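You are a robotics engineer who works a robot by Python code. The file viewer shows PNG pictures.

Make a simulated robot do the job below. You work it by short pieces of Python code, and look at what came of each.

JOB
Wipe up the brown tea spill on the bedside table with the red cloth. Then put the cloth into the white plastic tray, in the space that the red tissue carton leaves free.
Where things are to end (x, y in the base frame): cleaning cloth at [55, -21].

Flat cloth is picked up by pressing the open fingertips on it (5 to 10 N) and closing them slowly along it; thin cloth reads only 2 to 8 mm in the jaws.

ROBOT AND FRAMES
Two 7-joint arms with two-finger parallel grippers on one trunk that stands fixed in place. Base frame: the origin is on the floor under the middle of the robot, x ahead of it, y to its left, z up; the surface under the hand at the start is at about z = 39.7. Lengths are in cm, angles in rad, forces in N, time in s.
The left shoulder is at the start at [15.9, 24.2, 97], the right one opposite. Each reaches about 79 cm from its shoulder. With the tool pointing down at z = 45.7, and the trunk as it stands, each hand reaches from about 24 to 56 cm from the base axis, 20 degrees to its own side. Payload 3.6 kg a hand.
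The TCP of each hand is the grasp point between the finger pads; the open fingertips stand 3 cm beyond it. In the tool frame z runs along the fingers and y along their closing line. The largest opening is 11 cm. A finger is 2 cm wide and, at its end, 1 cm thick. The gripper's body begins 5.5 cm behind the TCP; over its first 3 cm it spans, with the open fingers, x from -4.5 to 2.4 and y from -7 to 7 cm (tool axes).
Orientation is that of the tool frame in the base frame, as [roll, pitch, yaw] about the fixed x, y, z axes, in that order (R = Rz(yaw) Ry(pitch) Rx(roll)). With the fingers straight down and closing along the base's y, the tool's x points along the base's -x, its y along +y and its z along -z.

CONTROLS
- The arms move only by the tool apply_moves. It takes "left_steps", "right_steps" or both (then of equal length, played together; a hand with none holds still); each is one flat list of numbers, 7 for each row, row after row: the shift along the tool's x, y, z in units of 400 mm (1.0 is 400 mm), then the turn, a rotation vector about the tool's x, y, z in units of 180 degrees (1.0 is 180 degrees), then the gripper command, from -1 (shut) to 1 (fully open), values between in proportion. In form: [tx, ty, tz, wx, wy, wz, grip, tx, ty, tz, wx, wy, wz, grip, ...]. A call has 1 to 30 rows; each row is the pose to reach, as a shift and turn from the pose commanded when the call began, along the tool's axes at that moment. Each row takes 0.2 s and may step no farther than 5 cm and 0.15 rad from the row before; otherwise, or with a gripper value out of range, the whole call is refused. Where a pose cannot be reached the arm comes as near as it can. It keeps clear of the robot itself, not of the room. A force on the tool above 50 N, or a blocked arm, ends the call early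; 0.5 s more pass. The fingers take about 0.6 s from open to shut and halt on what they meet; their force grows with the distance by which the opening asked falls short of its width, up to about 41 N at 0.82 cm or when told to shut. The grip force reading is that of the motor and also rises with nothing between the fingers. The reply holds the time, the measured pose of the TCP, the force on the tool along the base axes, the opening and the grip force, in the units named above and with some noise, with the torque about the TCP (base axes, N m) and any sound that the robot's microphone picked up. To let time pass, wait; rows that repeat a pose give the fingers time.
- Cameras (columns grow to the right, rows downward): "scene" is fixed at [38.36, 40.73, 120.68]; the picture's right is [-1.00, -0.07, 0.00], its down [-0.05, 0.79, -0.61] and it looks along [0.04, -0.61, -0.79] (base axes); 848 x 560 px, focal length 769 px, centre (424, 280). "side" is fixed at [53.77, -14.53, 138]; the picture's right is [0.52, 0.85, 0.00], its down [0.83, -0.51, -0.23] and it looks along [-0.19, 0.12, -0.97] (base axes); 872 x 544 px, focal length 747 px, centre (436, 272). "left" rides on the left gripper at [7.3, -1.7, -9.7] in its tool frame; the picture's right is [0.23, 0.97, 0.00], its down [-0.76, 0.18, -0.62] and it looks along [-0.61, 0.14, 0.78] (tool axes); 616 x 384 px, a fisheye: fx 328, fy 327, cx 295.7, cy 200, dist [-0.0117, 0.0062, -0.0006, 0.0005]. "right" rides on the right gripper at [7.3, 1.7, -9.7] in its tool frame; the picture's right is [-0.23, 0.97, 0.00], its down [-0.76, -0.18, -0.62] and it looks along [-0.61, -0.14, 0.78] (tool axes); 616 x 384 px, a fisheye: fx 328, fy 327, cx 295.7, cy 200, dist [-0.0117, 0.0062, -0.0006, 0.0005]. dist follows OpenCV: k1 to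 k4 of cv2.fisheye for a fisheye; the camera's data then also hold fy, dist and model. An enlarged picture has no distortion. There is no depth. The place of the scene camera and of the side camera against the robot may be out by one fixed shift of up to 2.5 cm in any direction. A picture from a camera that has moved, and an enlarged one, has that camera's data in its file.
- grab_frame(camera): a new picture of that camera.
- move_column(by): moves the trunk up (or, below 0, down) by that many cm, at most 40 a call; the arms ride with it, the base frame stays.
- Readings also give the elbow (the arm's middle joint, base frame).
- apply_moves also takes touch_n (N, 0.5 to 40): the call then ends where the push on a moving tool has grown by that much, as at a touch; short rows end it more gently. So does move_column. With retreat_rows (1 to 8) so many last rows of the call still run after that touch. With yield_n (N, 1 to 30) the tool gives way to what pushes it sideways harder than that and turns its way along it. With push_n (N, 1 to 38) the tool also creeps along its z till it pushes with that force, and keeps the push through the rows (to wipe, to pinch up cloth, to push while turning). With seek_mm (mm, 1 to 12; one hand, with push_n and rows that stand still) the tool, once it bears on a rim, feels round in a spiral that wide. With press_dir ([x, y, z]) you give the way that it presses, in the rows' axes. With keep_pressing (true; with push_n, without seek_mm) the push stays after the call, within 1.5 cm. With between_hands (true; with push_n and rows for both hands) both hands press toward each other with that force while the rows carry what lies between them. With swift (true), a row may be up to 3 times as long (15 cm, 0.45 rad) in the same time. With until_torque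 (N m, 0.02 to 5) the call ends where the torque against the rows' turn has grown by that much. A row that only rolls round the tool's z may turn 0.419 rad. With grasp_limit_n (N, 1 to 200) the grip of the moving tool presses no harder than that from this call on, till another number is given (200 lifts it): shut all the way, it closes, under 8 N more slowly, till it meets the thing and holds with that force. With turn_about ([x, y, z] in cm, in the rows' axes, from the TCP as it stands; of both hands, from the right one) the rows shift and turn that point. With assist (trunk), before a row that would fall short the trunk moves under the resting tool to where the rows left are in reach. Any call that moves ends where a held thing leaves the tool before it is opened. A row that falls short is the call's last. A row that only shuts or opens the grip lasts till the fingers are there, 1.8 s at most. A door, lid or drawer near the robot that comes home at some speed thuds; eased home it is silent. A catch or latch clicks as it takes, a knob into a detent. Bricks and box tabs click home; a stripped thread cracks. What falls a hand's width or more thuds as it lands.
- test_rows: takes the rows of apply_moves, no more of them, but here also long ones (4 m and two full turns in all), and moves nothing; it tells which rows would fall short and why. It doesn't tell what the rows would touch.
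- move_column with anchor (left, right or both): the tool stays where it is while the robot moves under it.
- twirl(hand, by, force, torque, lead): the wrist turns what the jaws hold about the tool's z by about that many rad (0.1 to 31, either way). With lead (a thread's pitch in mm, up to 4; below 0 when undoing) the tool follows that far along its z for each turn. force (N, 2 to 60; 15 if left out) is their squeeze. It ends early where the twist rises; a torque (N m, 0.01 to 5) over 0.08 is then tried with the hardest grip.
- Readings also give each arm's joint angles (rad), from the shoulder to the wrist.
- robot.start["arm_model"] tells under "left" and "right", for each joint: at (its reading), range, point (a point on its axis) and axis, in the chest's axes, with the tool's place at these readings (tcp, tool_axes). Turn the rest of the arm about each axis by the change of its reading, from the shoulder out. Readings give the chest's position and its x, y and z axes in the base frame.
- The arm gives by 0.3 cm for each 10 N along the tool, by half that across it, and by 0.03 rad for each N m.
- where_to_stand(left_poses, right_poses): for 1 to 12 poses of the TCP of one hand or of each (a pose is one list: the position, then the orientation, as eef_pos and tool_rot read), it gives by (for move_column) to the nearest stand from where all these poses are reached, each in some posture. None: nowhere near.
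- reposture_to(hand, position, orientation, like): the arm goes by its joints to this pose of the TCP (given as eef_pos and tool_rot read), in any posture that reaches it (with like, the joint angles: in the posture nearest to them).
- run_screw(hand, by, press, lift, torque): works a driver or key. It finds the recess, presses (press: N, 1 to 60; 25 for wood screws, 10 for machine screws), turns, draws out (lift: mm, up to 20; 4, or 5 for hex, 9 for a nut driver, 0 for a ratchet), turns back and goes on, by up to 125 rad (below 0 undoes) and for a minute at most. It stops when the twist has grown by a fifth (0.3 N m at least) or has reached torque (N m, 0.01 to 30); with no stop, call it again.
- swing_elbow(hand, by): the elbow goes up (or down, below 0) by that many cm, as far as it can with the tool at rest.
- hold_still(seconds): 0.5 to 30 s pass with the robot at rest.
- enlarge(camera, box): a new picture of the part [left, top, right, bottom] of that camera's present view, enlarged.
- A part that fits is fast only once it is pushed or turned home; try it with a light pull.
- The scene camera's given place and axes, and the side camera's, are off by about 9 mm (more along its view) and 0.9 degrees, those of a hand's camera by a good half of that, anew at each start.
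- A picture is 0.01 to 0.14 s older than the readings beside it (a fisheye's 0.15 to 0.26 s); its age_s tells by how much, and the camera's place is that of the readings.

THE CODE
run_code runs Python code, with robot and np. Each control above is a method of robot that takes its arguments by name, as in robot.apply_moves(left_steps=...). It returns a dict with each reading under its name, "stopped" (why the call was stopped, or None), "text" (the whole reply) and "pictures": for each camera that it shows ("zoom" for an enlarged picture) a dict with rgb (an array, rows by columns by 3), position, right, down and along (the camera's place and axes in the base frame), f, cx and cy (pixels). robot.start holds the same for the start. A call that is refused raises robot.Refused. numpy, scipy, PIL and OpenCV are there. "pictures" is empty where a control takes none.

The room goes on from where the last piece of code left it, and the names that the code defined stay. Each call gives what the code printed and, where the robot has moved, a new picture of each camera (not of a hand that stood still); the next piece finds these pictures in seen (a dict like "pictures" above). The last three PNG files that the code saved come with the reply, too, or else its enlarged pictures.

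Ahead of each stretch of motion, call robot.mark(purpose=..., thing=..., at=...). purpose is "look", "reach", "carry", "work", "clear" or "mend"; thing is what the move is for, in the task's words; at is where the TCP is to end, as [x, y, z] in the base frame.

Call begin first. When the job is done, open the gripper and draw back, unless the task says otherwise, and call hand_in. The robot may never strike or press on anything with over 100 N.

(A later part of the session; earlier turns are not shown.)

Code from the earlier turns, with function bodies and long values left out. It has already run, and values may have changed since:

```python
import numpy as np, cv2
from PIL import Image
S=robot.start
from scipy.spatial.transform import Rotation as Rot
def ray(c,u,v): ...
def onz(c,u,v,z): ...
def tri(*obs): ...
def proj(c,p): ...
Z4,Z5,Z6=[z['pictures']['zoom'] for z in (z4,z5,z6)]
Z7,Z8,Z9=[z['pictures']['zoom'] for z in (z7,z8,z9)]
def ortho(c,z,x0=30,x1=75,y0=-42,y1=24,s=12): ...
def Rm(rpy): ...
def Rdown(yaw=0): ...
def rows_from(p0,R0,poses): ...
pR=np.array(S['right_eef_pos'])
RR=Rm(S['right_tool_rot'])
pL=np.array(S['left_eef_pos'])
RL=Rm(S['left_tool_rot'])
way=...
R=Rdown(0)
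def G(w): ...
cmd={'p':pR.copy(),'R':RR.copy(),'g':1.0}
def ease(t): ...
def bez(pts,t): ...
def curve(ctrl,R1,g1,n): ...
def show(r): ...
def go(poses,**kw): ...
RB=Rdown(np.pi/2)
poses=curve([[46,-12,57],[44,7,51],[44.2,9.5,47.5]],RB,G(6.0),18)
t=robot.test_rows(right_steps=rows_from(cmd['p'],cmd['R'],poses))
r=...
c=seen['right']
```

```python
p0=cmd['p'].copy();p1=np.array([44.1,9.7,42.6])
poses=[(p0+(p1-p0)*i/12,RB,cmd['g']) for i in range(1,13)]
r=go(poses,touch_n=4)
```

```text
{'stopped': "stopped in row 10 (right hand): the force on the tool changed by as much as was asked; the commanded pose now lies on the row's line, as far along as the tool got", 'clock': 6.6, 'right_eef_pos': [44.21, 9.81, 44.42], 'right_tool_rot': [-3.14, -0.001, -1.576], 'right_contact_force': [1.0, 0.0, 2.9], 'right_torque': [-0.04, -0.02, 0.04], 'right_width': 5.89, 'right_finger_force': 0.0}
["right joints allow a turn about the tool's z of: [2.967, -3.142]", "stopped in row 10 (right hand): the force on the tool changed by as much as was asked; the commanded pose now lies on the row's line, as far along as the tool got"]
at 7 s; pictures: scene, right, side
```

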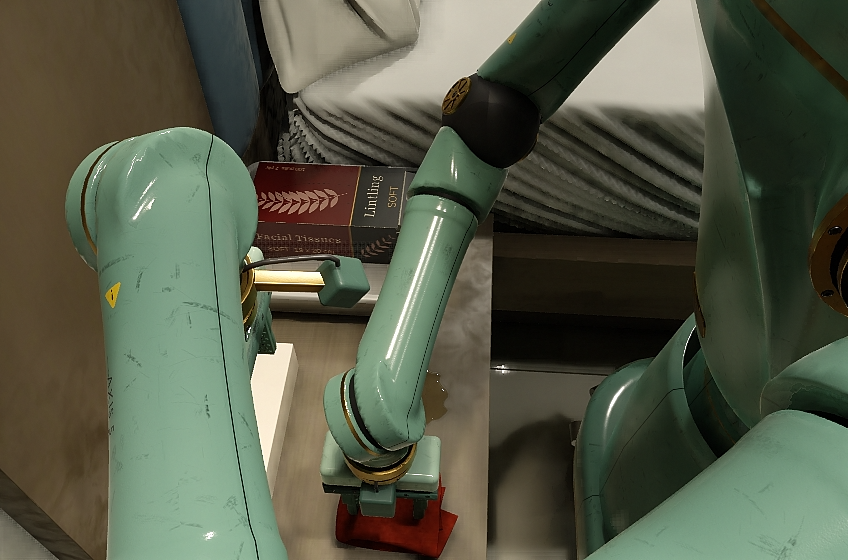

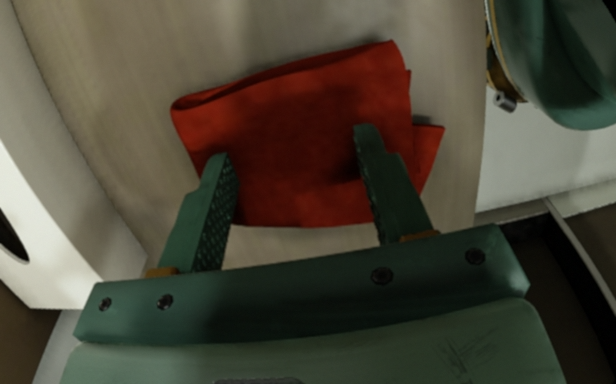

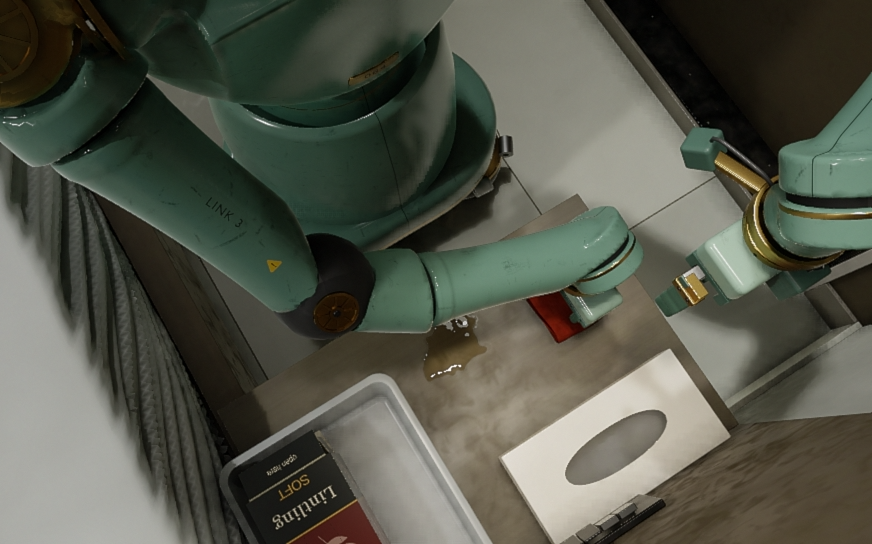

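```python
p0=cmd['p'].copy();g0=cmd['g']
poses=[(p0,RB,g0)]*3+[(p0,RB,g0+(-1-g0)*i/14) for i in range(1,15)]
r=go(poses,push_n=8)
a=robot.enlarge(camera='scene',box=[300,440,480,560])
b=robot.enlarge(camera='right',box=[150,20,450,260])
```

```text
{'stopped': None, 'clock': 15.3, 'right_eef_pos': [44.2, 9.93, 44.55], 'right_tool_rot': [3.138, 0.002, -1.565], 'right_contact_force': [-0.9, 1.4, 6.9], 'right_torque': [0.04, -0.03, -0.03], 'right_width': 1.84, 'right_finger_force': 39.4}
["right joints allow a turn about the tool's z of: [2.967, -3.142]"]
at 16 s; pictures: scene, right, side, 024_zoom.png, 025_zoom.png
```

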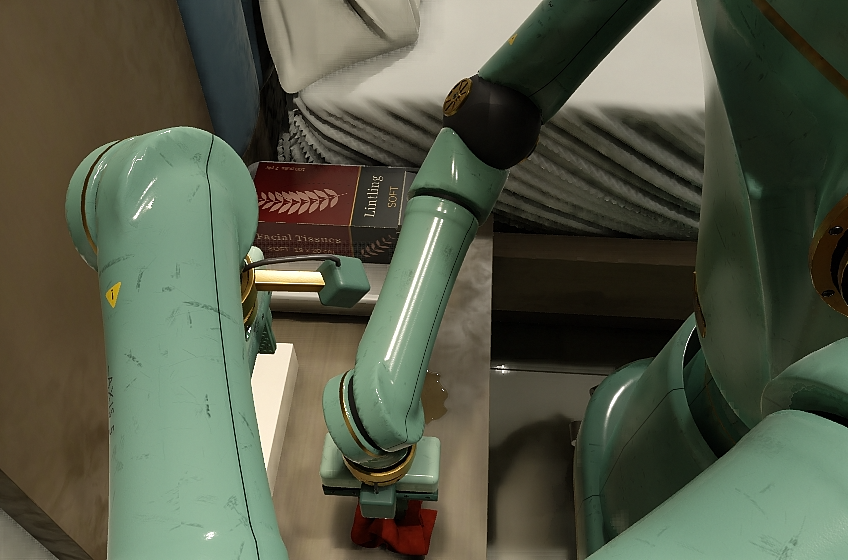

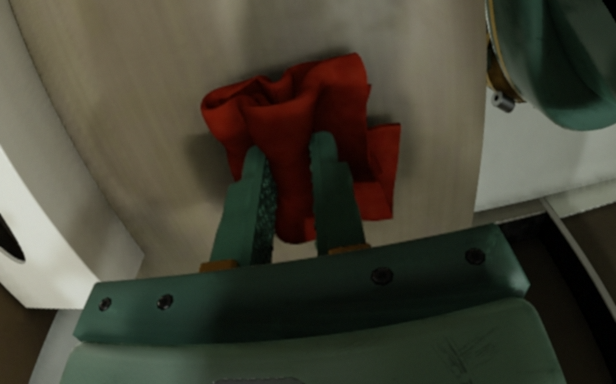

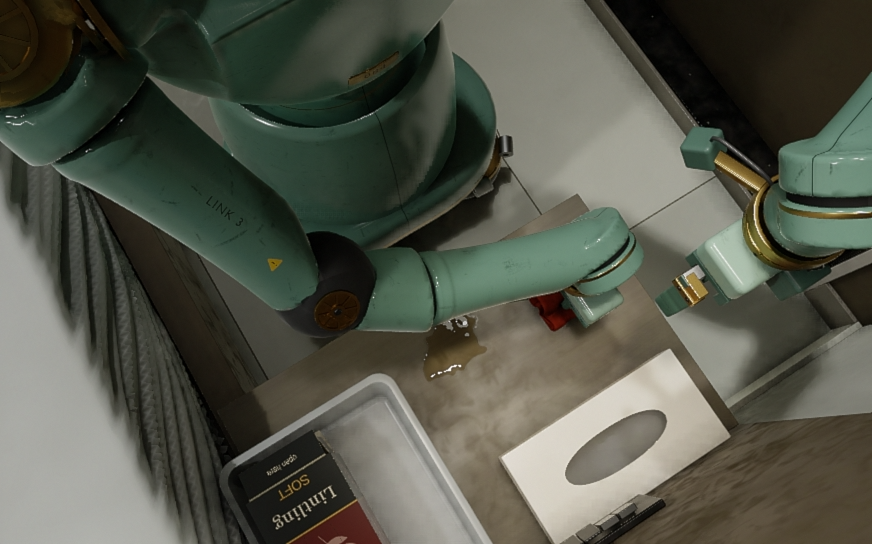

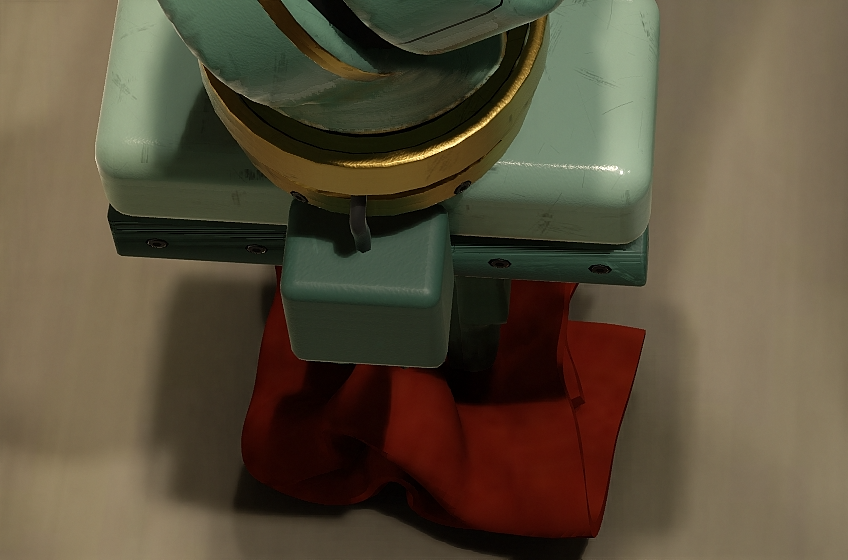

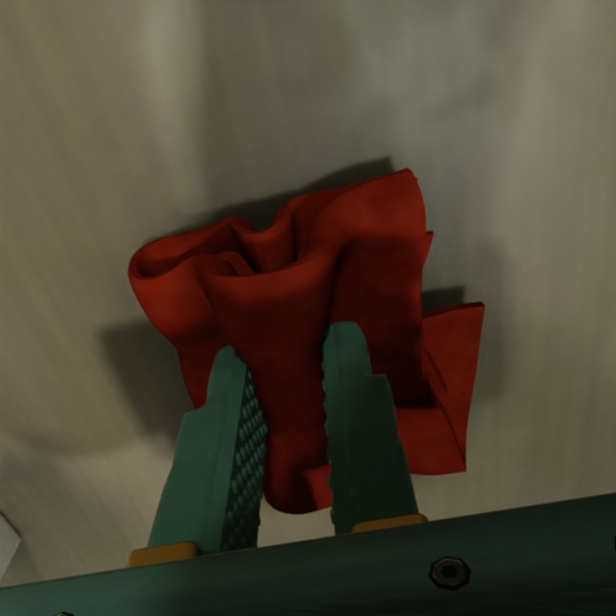

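```python
robot.mark(purpose='carry',thing='red cloth',at=[42.6,2.5,44.5])
z=cmd['p'][2]
poses=curve([[42.8,6,z],[42.6,2.5,z]],RB,-1,10)
r=go(poses,push_n=4)
a=robot.enlarge(camera='scene',box=[300,380,500,520])
b=robot.enlarge(camera='right',box=[120,0,480,260])
```

```text
{'stopped': None, 'clock': 17.9, 'right_eef_pos': [42.55, 2.46, 44.54], 'right_tool_rot': [3.14, 0.009, -1.567], 'right_contact_force': [0.0, 1.8, 4.1], 'right_torque': [0.06, -0.07, 0.0], 'right_width': 1.83, 'right_finger_force': 39.2}
["right joints allow a turn about the tool's z of: [3.142, -3.316]"]
at 18 s; pictures: scene, right, side, 028_zoom.png, 029_zoom.png
```

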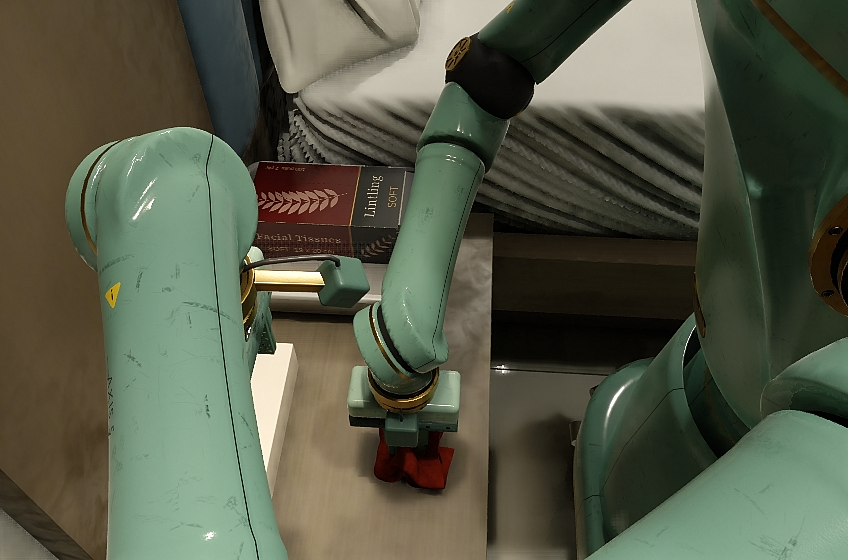

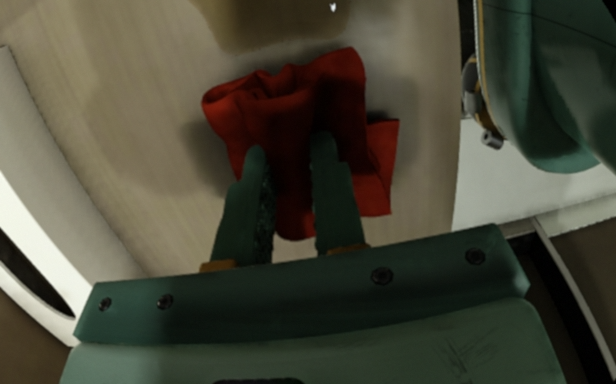

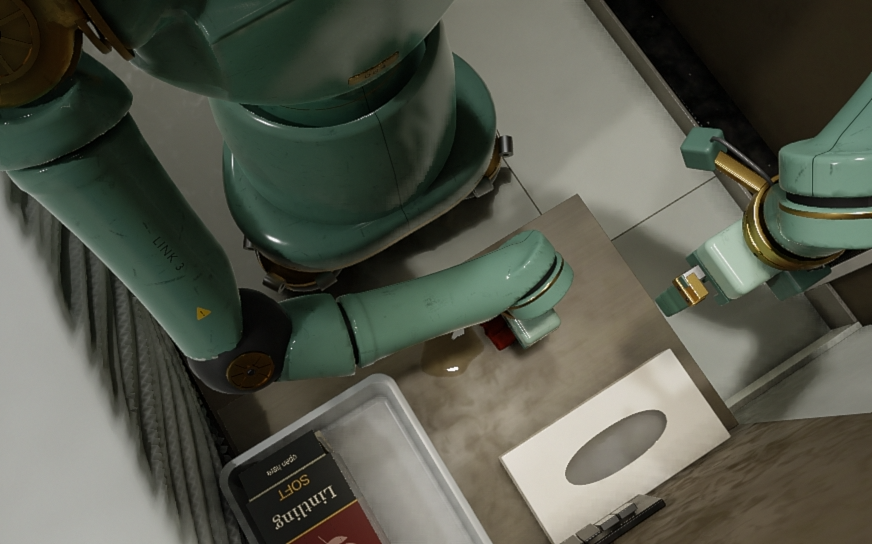

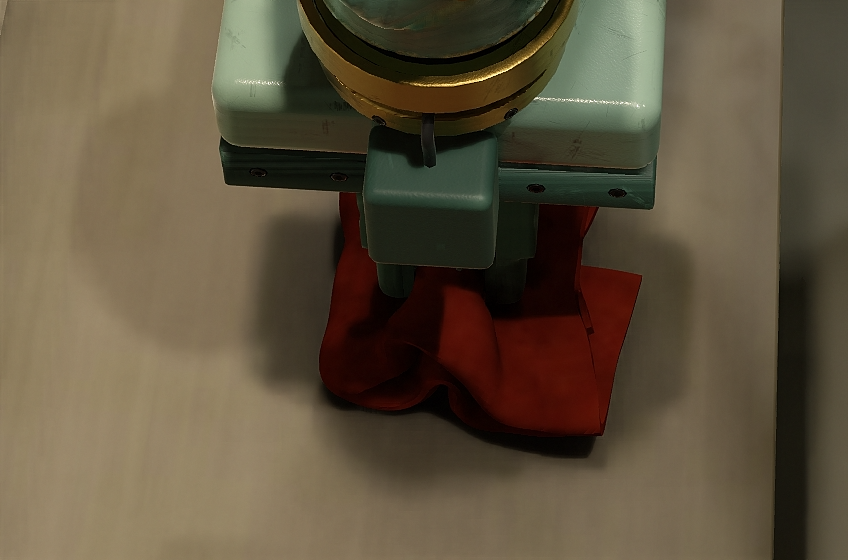

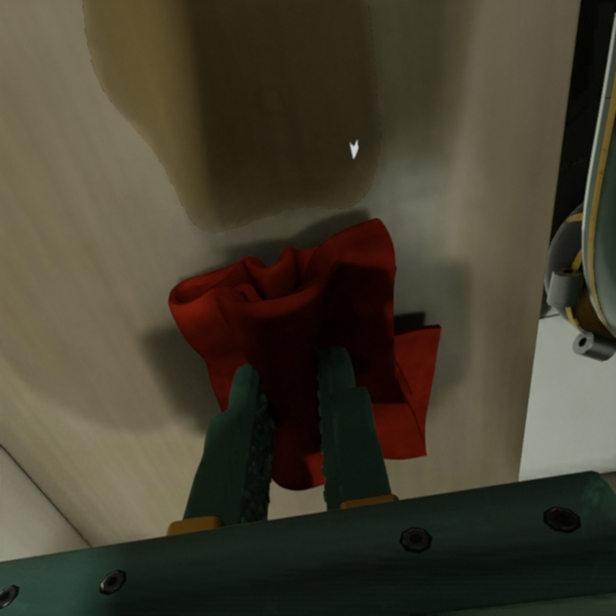

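```python
b=robot.enlarge(camera='right',box=[60,0,560,200]);ZB=b['pictures']['zoom']
s_=robot.enlarge(camera='side',box=[360,270,560,420]);ZS=s_['pictures']['zoom']
Image.fromarray(np.hstack([ortho(ZB,39.7,32,56,-20,10,s=25),ortho(ZS,39.7,32,56,-20,10,s=25)])).save('o1.png')
Image.fromarray(ZB['rgb']).save('o2.png')
```

```text
at 18 s; pictures: o1.png, o2.png
```

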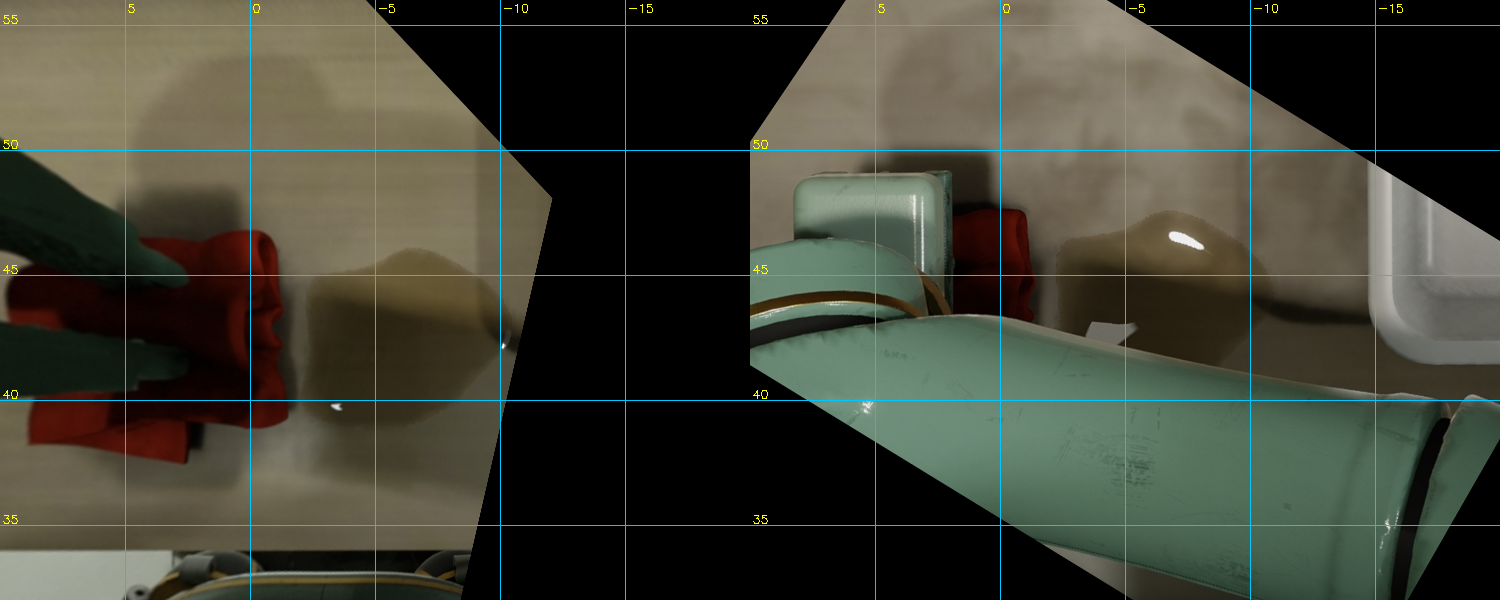

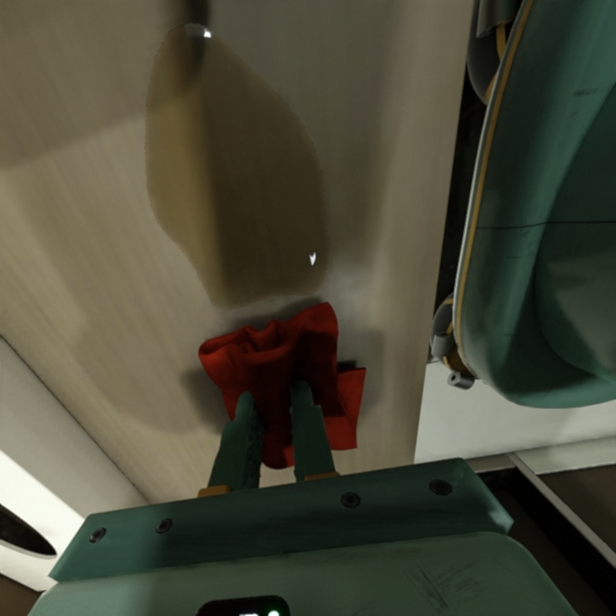

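```python
def line(pts,step,R=None,g=-1):
    R=RB if R is None else R
    pts=[cmd['p']]+[np.array(p,float) for p in pts]
    d=np.r_[0,np.cumsum([np.linalg.norm(b-a) for a,b in zip(pts[:-1],pts[1:])])]
    n=int(np.ceil(d[-1]/step));A=np.array(pts)
    return [(np.array([np.interp(s,d,A[:,k]) for k in range(3)]),R,g) for s in np.linspace(0,d[-1],n+1)[1:]]
robot.mark(purpose='work',thing='brown tea spill',at=[42.7,-5,44.5])
z=cmd['p'][2]
r=go(line([[42.7,-5,z]],0.5),push_n=6)
b=robot.enlarge(camera='right',box=[60,0,560,200]);ZB=b['pictures']['zoom']
a=robot.enlarge(camera='scene',box=[300,330,520,480])
l=robot.enlarge(camera='left',box=[0,0,340,200])
```

```text
{'stopped': None, 'clock': 21.3, 'right_eef_pos': [42.73, -4.84, 44.47], 'right_tool_rot': [3.14, 0.01, -1.567], 'right_contact_force': [0.7, 2.7, 6.4], 'right_torque': [0.11, -0.05, -0.04], 'right_width': 1.82, 'right_finger_force': 39.2}
["right joints allow a turn about the tool's z of: [3.491, -3.491]"]
at 21 s; pictures: scene, right, side, 034_zoom.png, 035_zoom.png, 036_zoom.png
```

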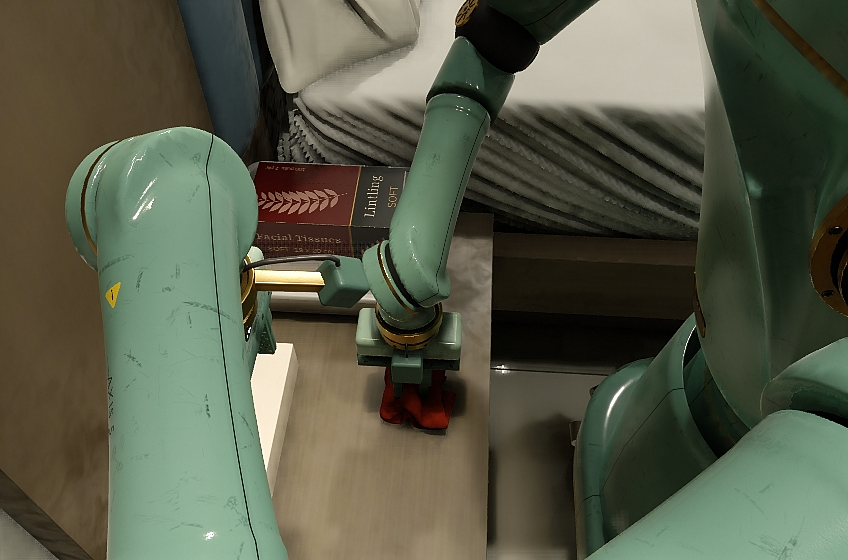

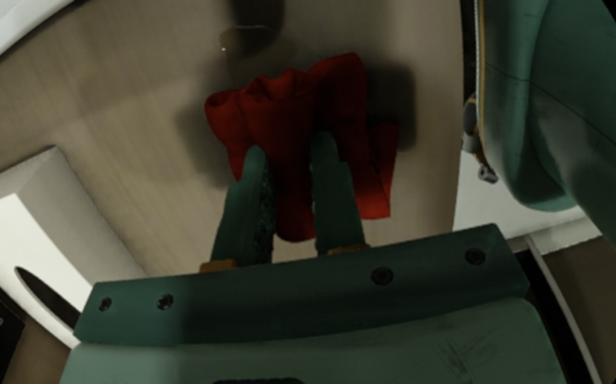

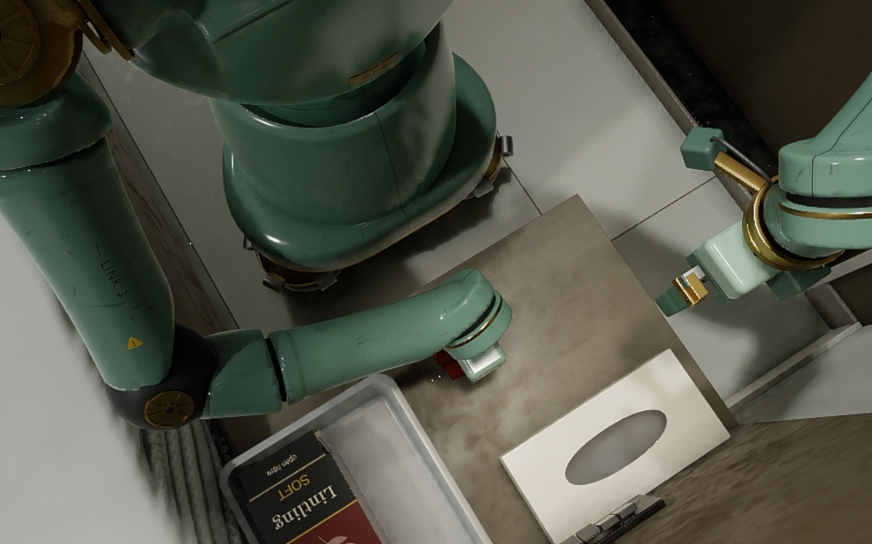

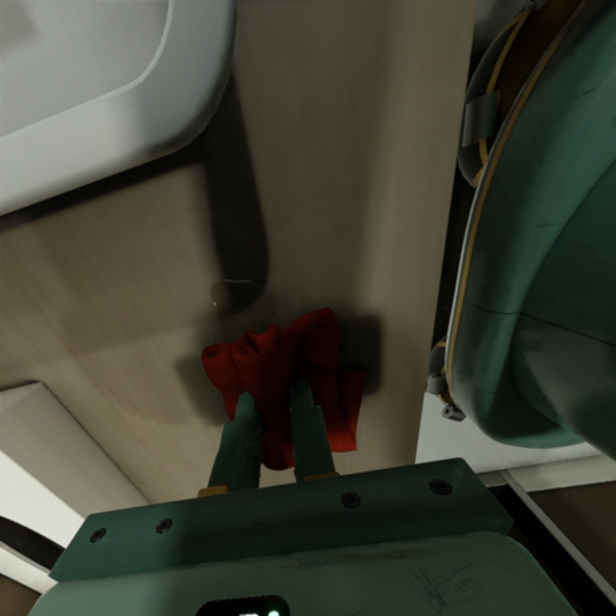

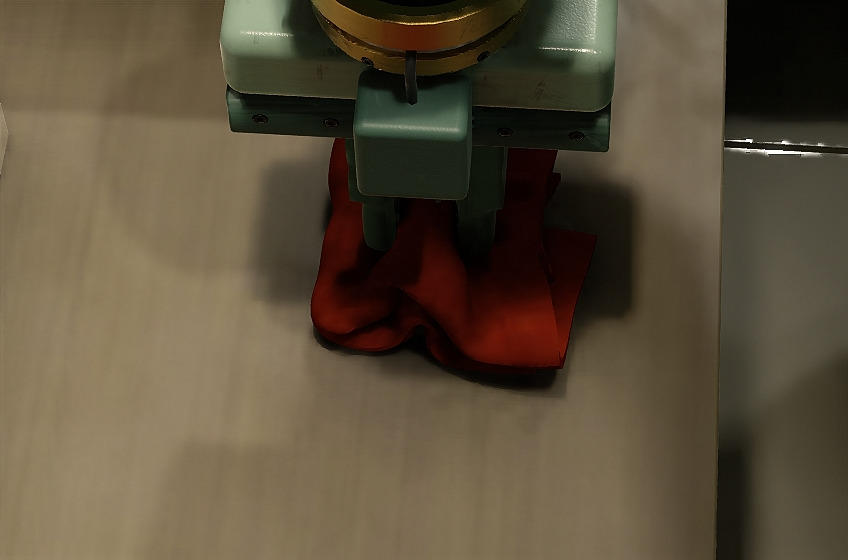

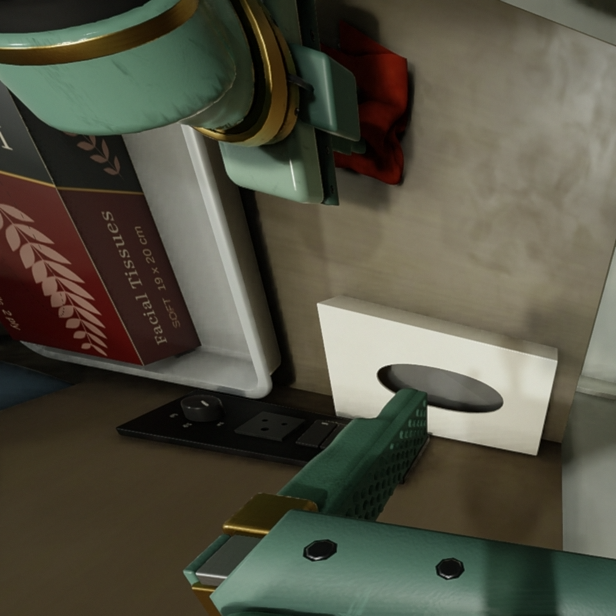

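```python
robot.mark(purpose='work',thing='brown tea spill',at=[44.0,3.0,44.5])
z=cmd['p'][2]
r=go(line([[42.7,-10.0,z],[43.1,-10.7,z],[43.9,-10.7,z],[44.3,-10.0,z],[44.3,-2,z],[44.0,3.0,z]],0.7),push_n=6)
b=robot.enlarge(camera='right',box=[60,0,560,200]);ZB=b['pictures']['zoom']
s_=robot.enlarge(camera='side',box=[360,270,560,420]);ZS=s_['pictures']['zoom']
a=robot.enlarge(camera='scene',box=[300,380,500,520])
```

```text
{'stopped': None, 'clock': 27.9, 'right_eef_pos': [44.01, 2.73, 44.51], 'right_tool_rot': [3.141, 0.0, -1.57], 'right_contact_force': [-0.1, -2.0, 5.6], 'right_torque': [-0.08, -0.04, 0.01], 'right_width': 1.82, 'right_finger_force': 38.7}
["right joints allow a turn about the tool's z of: [3.142, -3.316]"]
at 28 s; pictures: scene, right, side, 039_zoom.png, 040_zoom.png, 041_zoom.png
```

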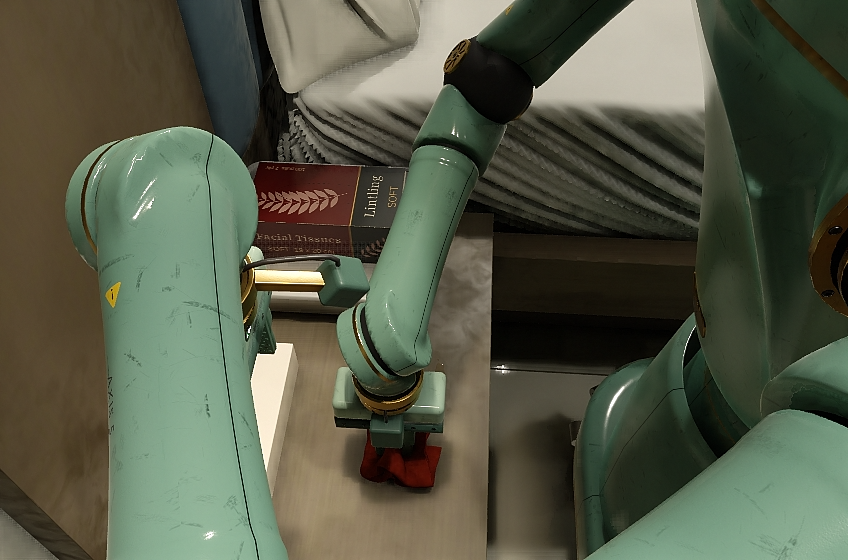

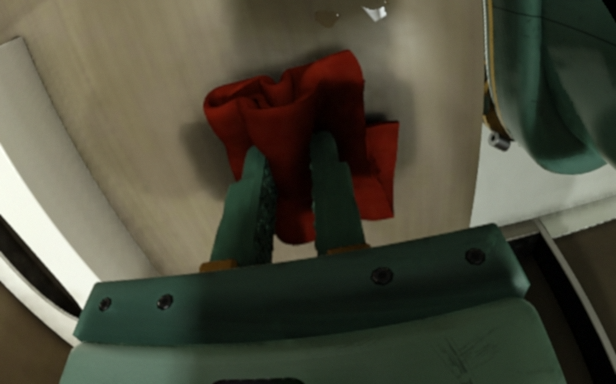

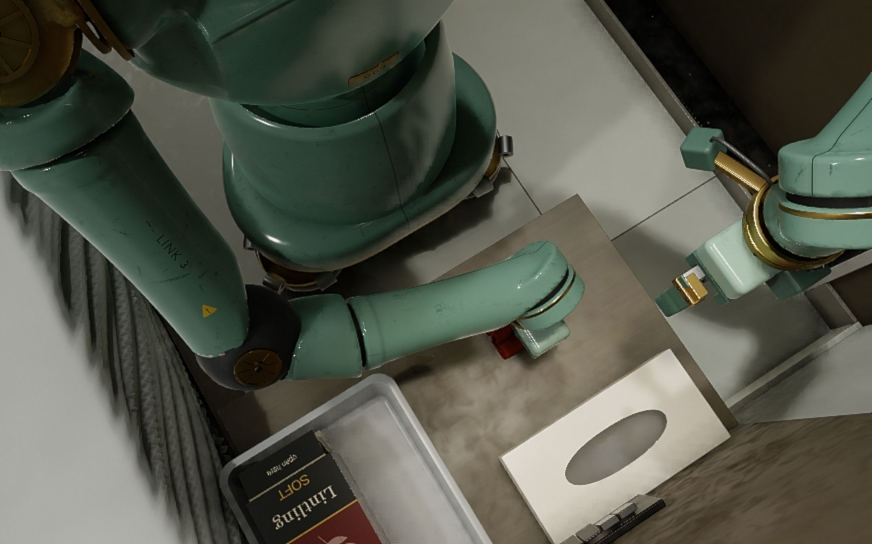

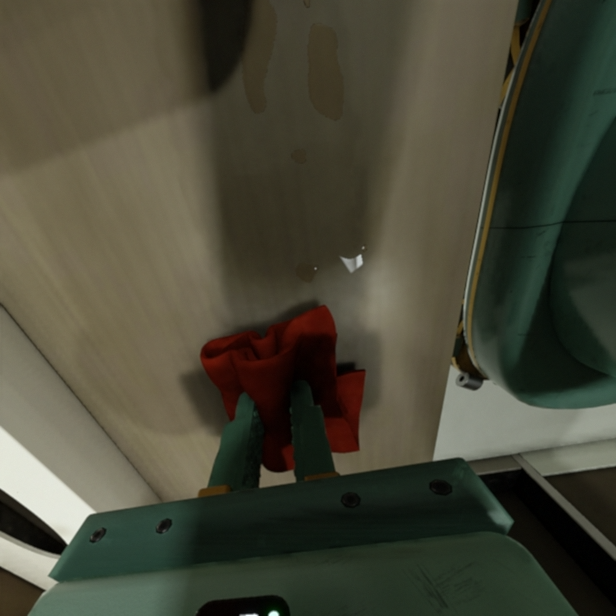

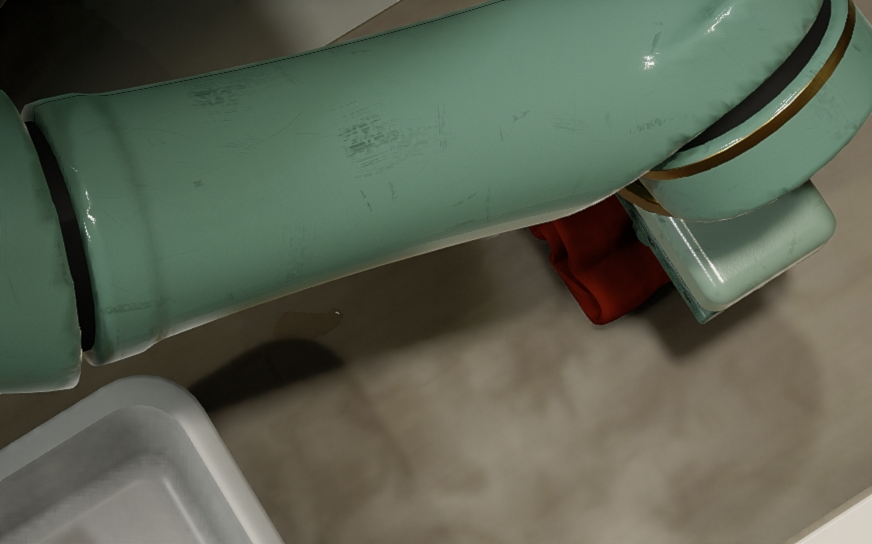

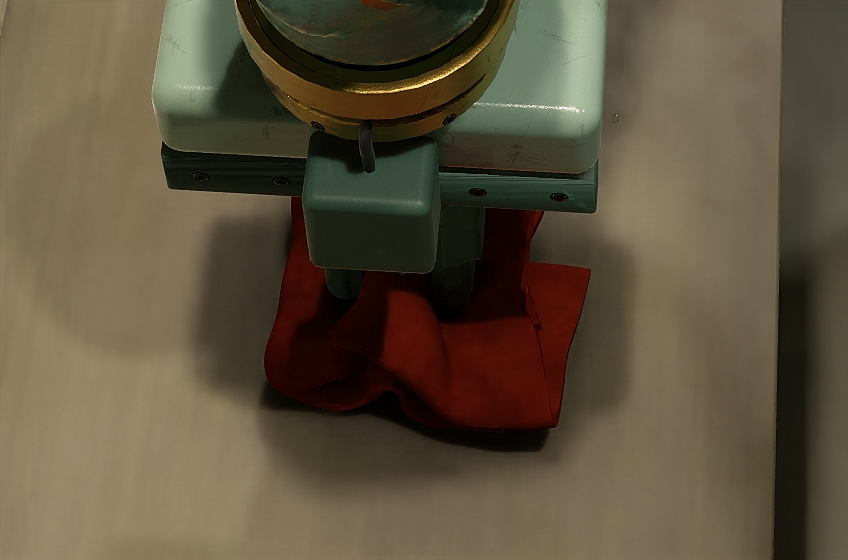

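```python
def boost(im,k=1.8): return np.clip(im.astype(float)*k,0,255).astype('u1')
b2=robot.enlarge(camera='right',box=[0,0,616,120]);ZC=b2['pictures']['zoom']
b3=robot.enlarge(camera='right',box=[150,0,520,60]);ZD=b3['pictures']['zoom']
Image.fromarray(np.hstack([boost(ortho(ZB,39.7,32,52,-20,6,s=30)),boost(ortho(ZC,39.7,32,52,-20,6,s=30))])).save('o1.png')
Image.fromarray(boost(np.hstack([ZC['rgb'],ZD['rgb']]))).save('o2.png')
a=robot.enlarge(camera='scene',box=[380,300,520,420]);Image.fromarray(boost(a['pictures']['zoom']['rgb'],1.4)).save('o3.png')
```

```text
at 28 s; pictures: o1.png, o2.png, o3.png
```

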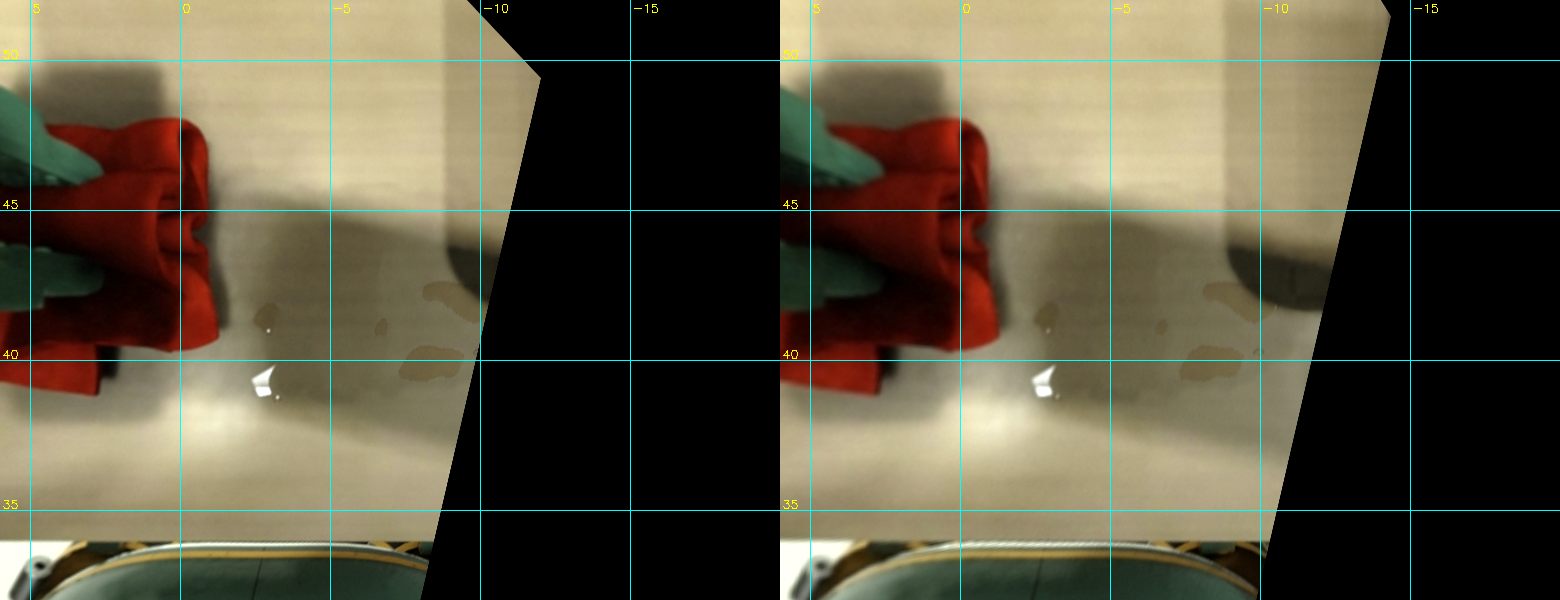

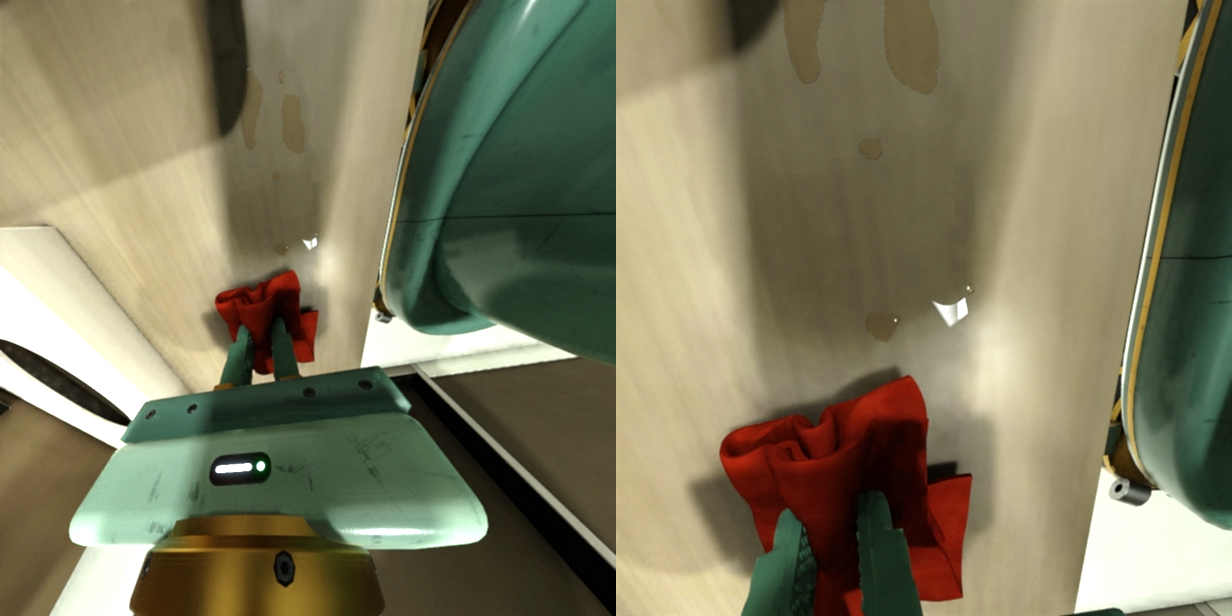

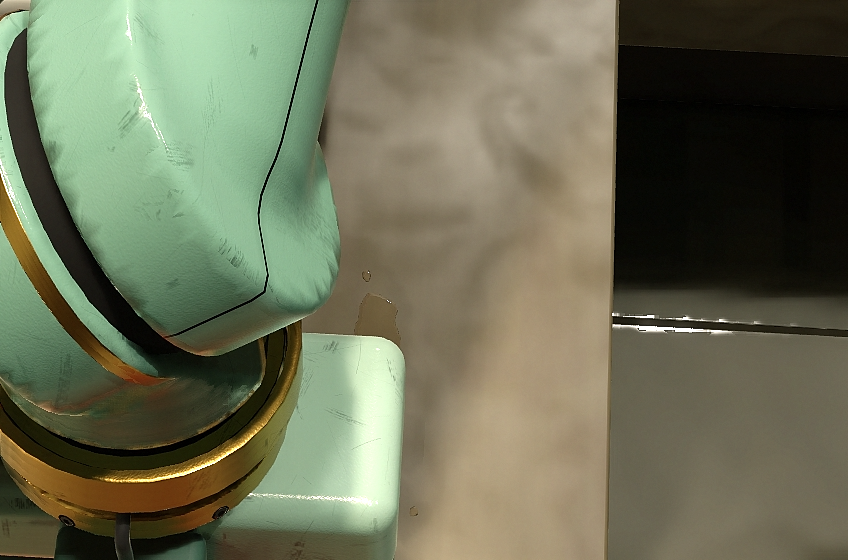

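```python
robot.mark(purpose='work',thing='brown tea spill',at=[41.0,2.7,44.5])
z=cmd['p'][2]
r=go(line([[41.0,1.5,z],[39.6,-0.5,z],[39.6,-10.2,z],[40.0,-10.9,z]],0.6),push_n=6)
z=cmd['p'][2]
r=go(line([[40.9,-10.9,z],[41.3,-10.2,z],[41.2,-2,z],[41.0,2.7,z]],0.6),push_n=6)
def inspect():
    ZC=robot.enlarge(camera='right',box=[0,0,616,120])['pictures']['zoom']
    ZB=robot.enlarge(camera='right',box=[60,0,560,200])['pictures']['zoom']
    ZD=robot.enlarge(camera='right',box=[150,0,520,60])['pictures']['zoom']
    Image.fromarray(np.hstack([boost(ortho(ZB,39.7,32,52,-20,6,s=30)),boost(ortho(ZC,39.7,32,52,-20,6,s=30))])).save('o1.png')
    Image.fromarray(boost(np.hstack([ZC['rgb'],ZD['rgb']]))).save('o2.png')
    a=robot.enlarge(camera='side',box=[360,270,560,420]);Image.fromarray(boost(a['pictures']['zoom']['rgb'],1.4)).save('o3.png')
inspect()
```

```text
{'stopped': None, 'clock': 33.7, 'right_eef_pos': [39.97, -10.6, 44.26], 'right_tool_rot': [3.137, 0.011, -1.568], 'right_contact_force': [-1.7, 3.4, 7.1], 'right_torque': [0.13, 0.04, 0.01], 'right_width': 1.82, 'right_finger_force': 39.6}
["right joints allow a turn about the tool's z of: [3.491, -3.665]"]
{'stopped': None, 'clock': 39.2, 'right_eef_pos': [41.02, 2.25, 44.51], 'right_tool_rot': [-3.141, 0.001, -1.567], 'right_contact_force': [0.2, -2.6, 5.6], 'right_torque': [-0.08, -0.04, 0.01], 'right_width': 1.82, 'right_finger_force': 38.9}
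["right joints allow a turn about the tool's z of: [3.142, -3.491]"]
at 39 s; pictures: scene, right, side, o1.png, o2.png, o3.png
```

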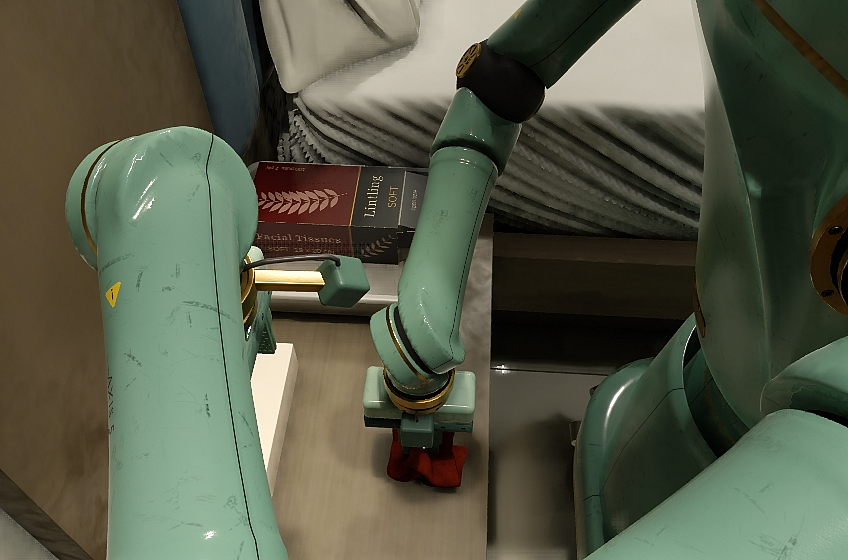

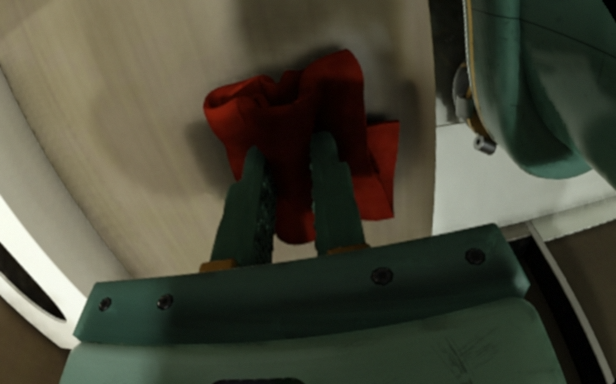

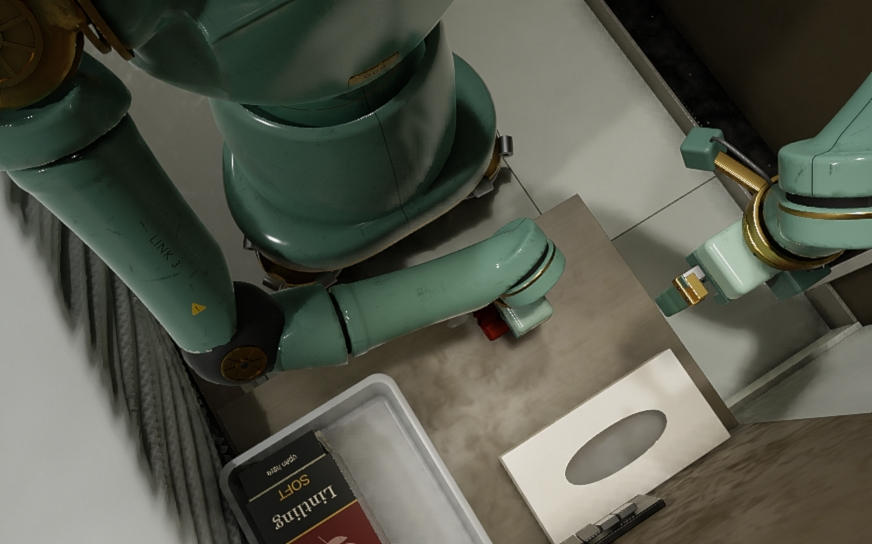

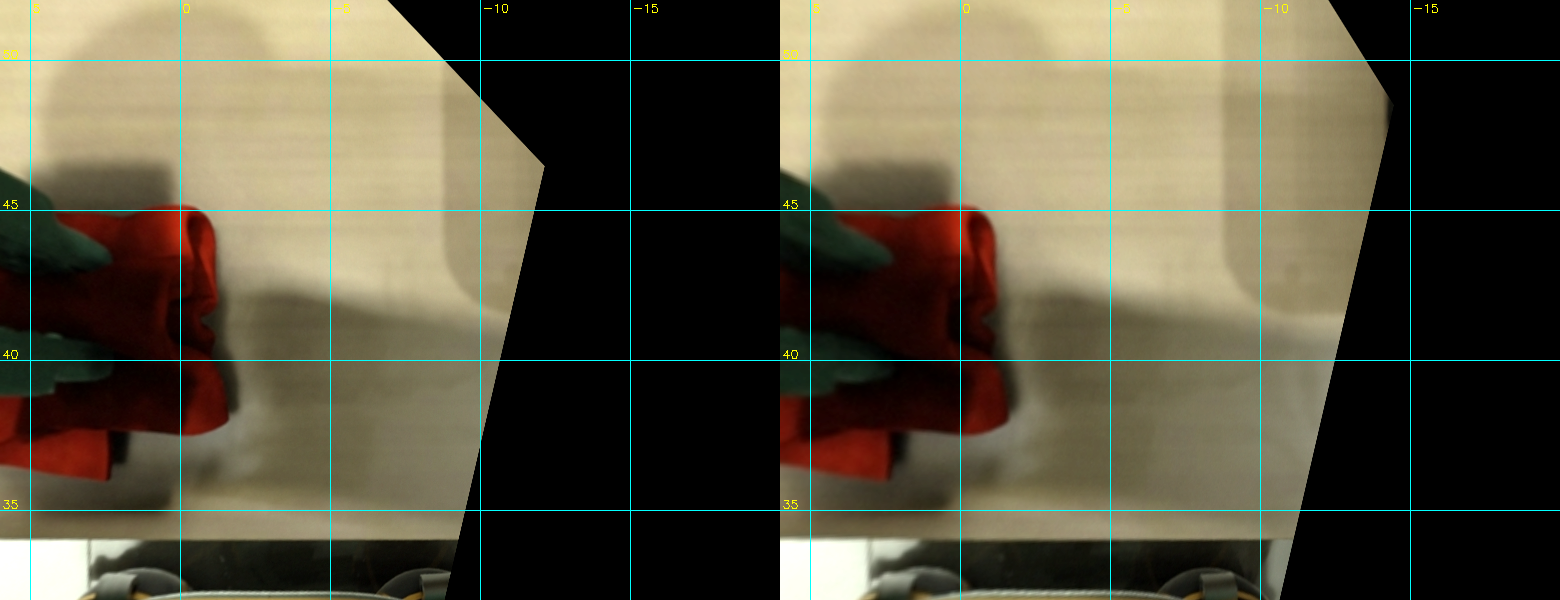

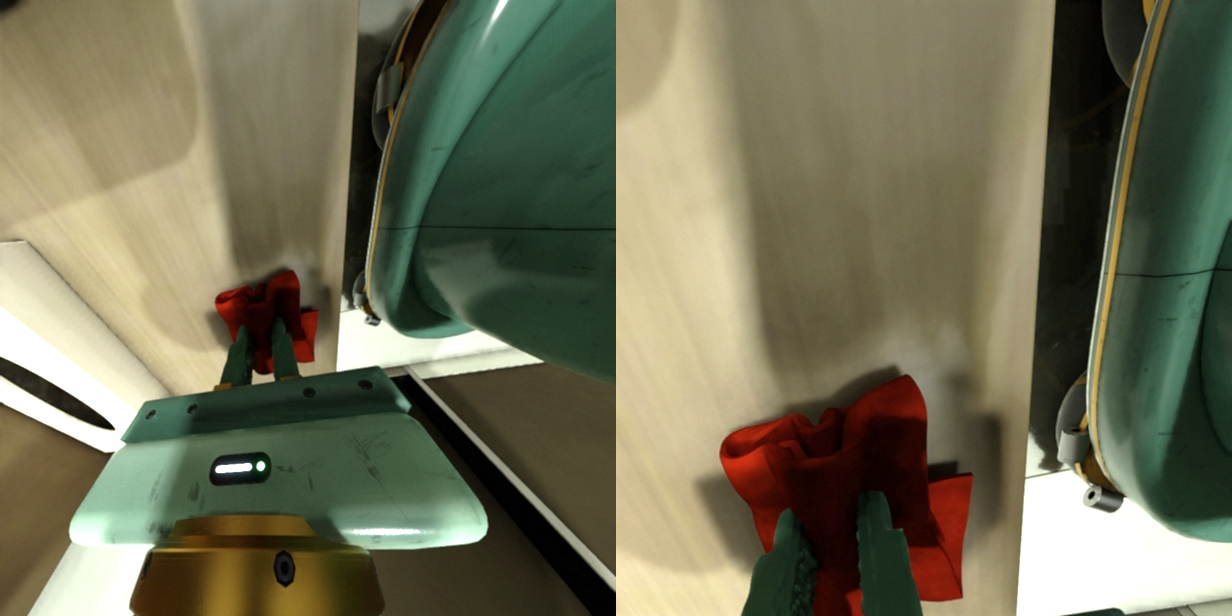

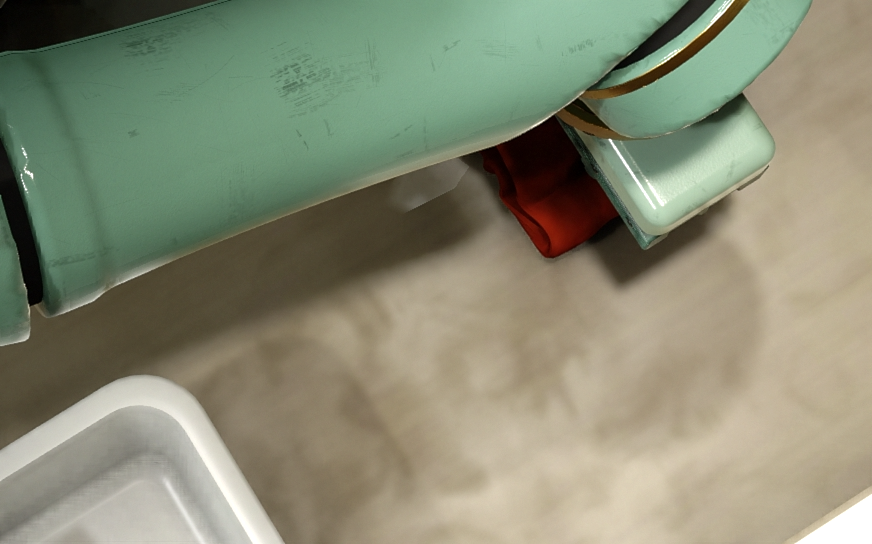

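```python
a=robot.enlarge(camera='side',box=[405,300,505,390]);A=a['pictures']['zoom']['rgb']
def stretch(im,lo,hi): return np.clip((im.astype(float)-lo)/(hi-lo)*255,0,255).astype('u1')
Image.fromarray(stretch(A,30,150)).save('o1.png')
ZB=robot.enlarge(camera='right',box=[60,0,560,200])['pictures']['zoom']
im=cv2.GaussianBlur(ZB['rgb'].astype('f4'),(0,0),1.5)
ratio=im[...,2]/(im[...,0]+1)
Image.fromarray(np.hstack([stretch(ZB['rgb'],30,140),np.dstack([stretch(ratio,0.5,0.85)]*3)])).save('o2.png')
l=robot.enlarge(camera='left',box=[0,0,340,200]);Image.fromarray(l['pictures']['zoom']['rgb']).save('o3.png')
```

```text
at 39 s; pictures: o1.png, o2.png, o3.png
```

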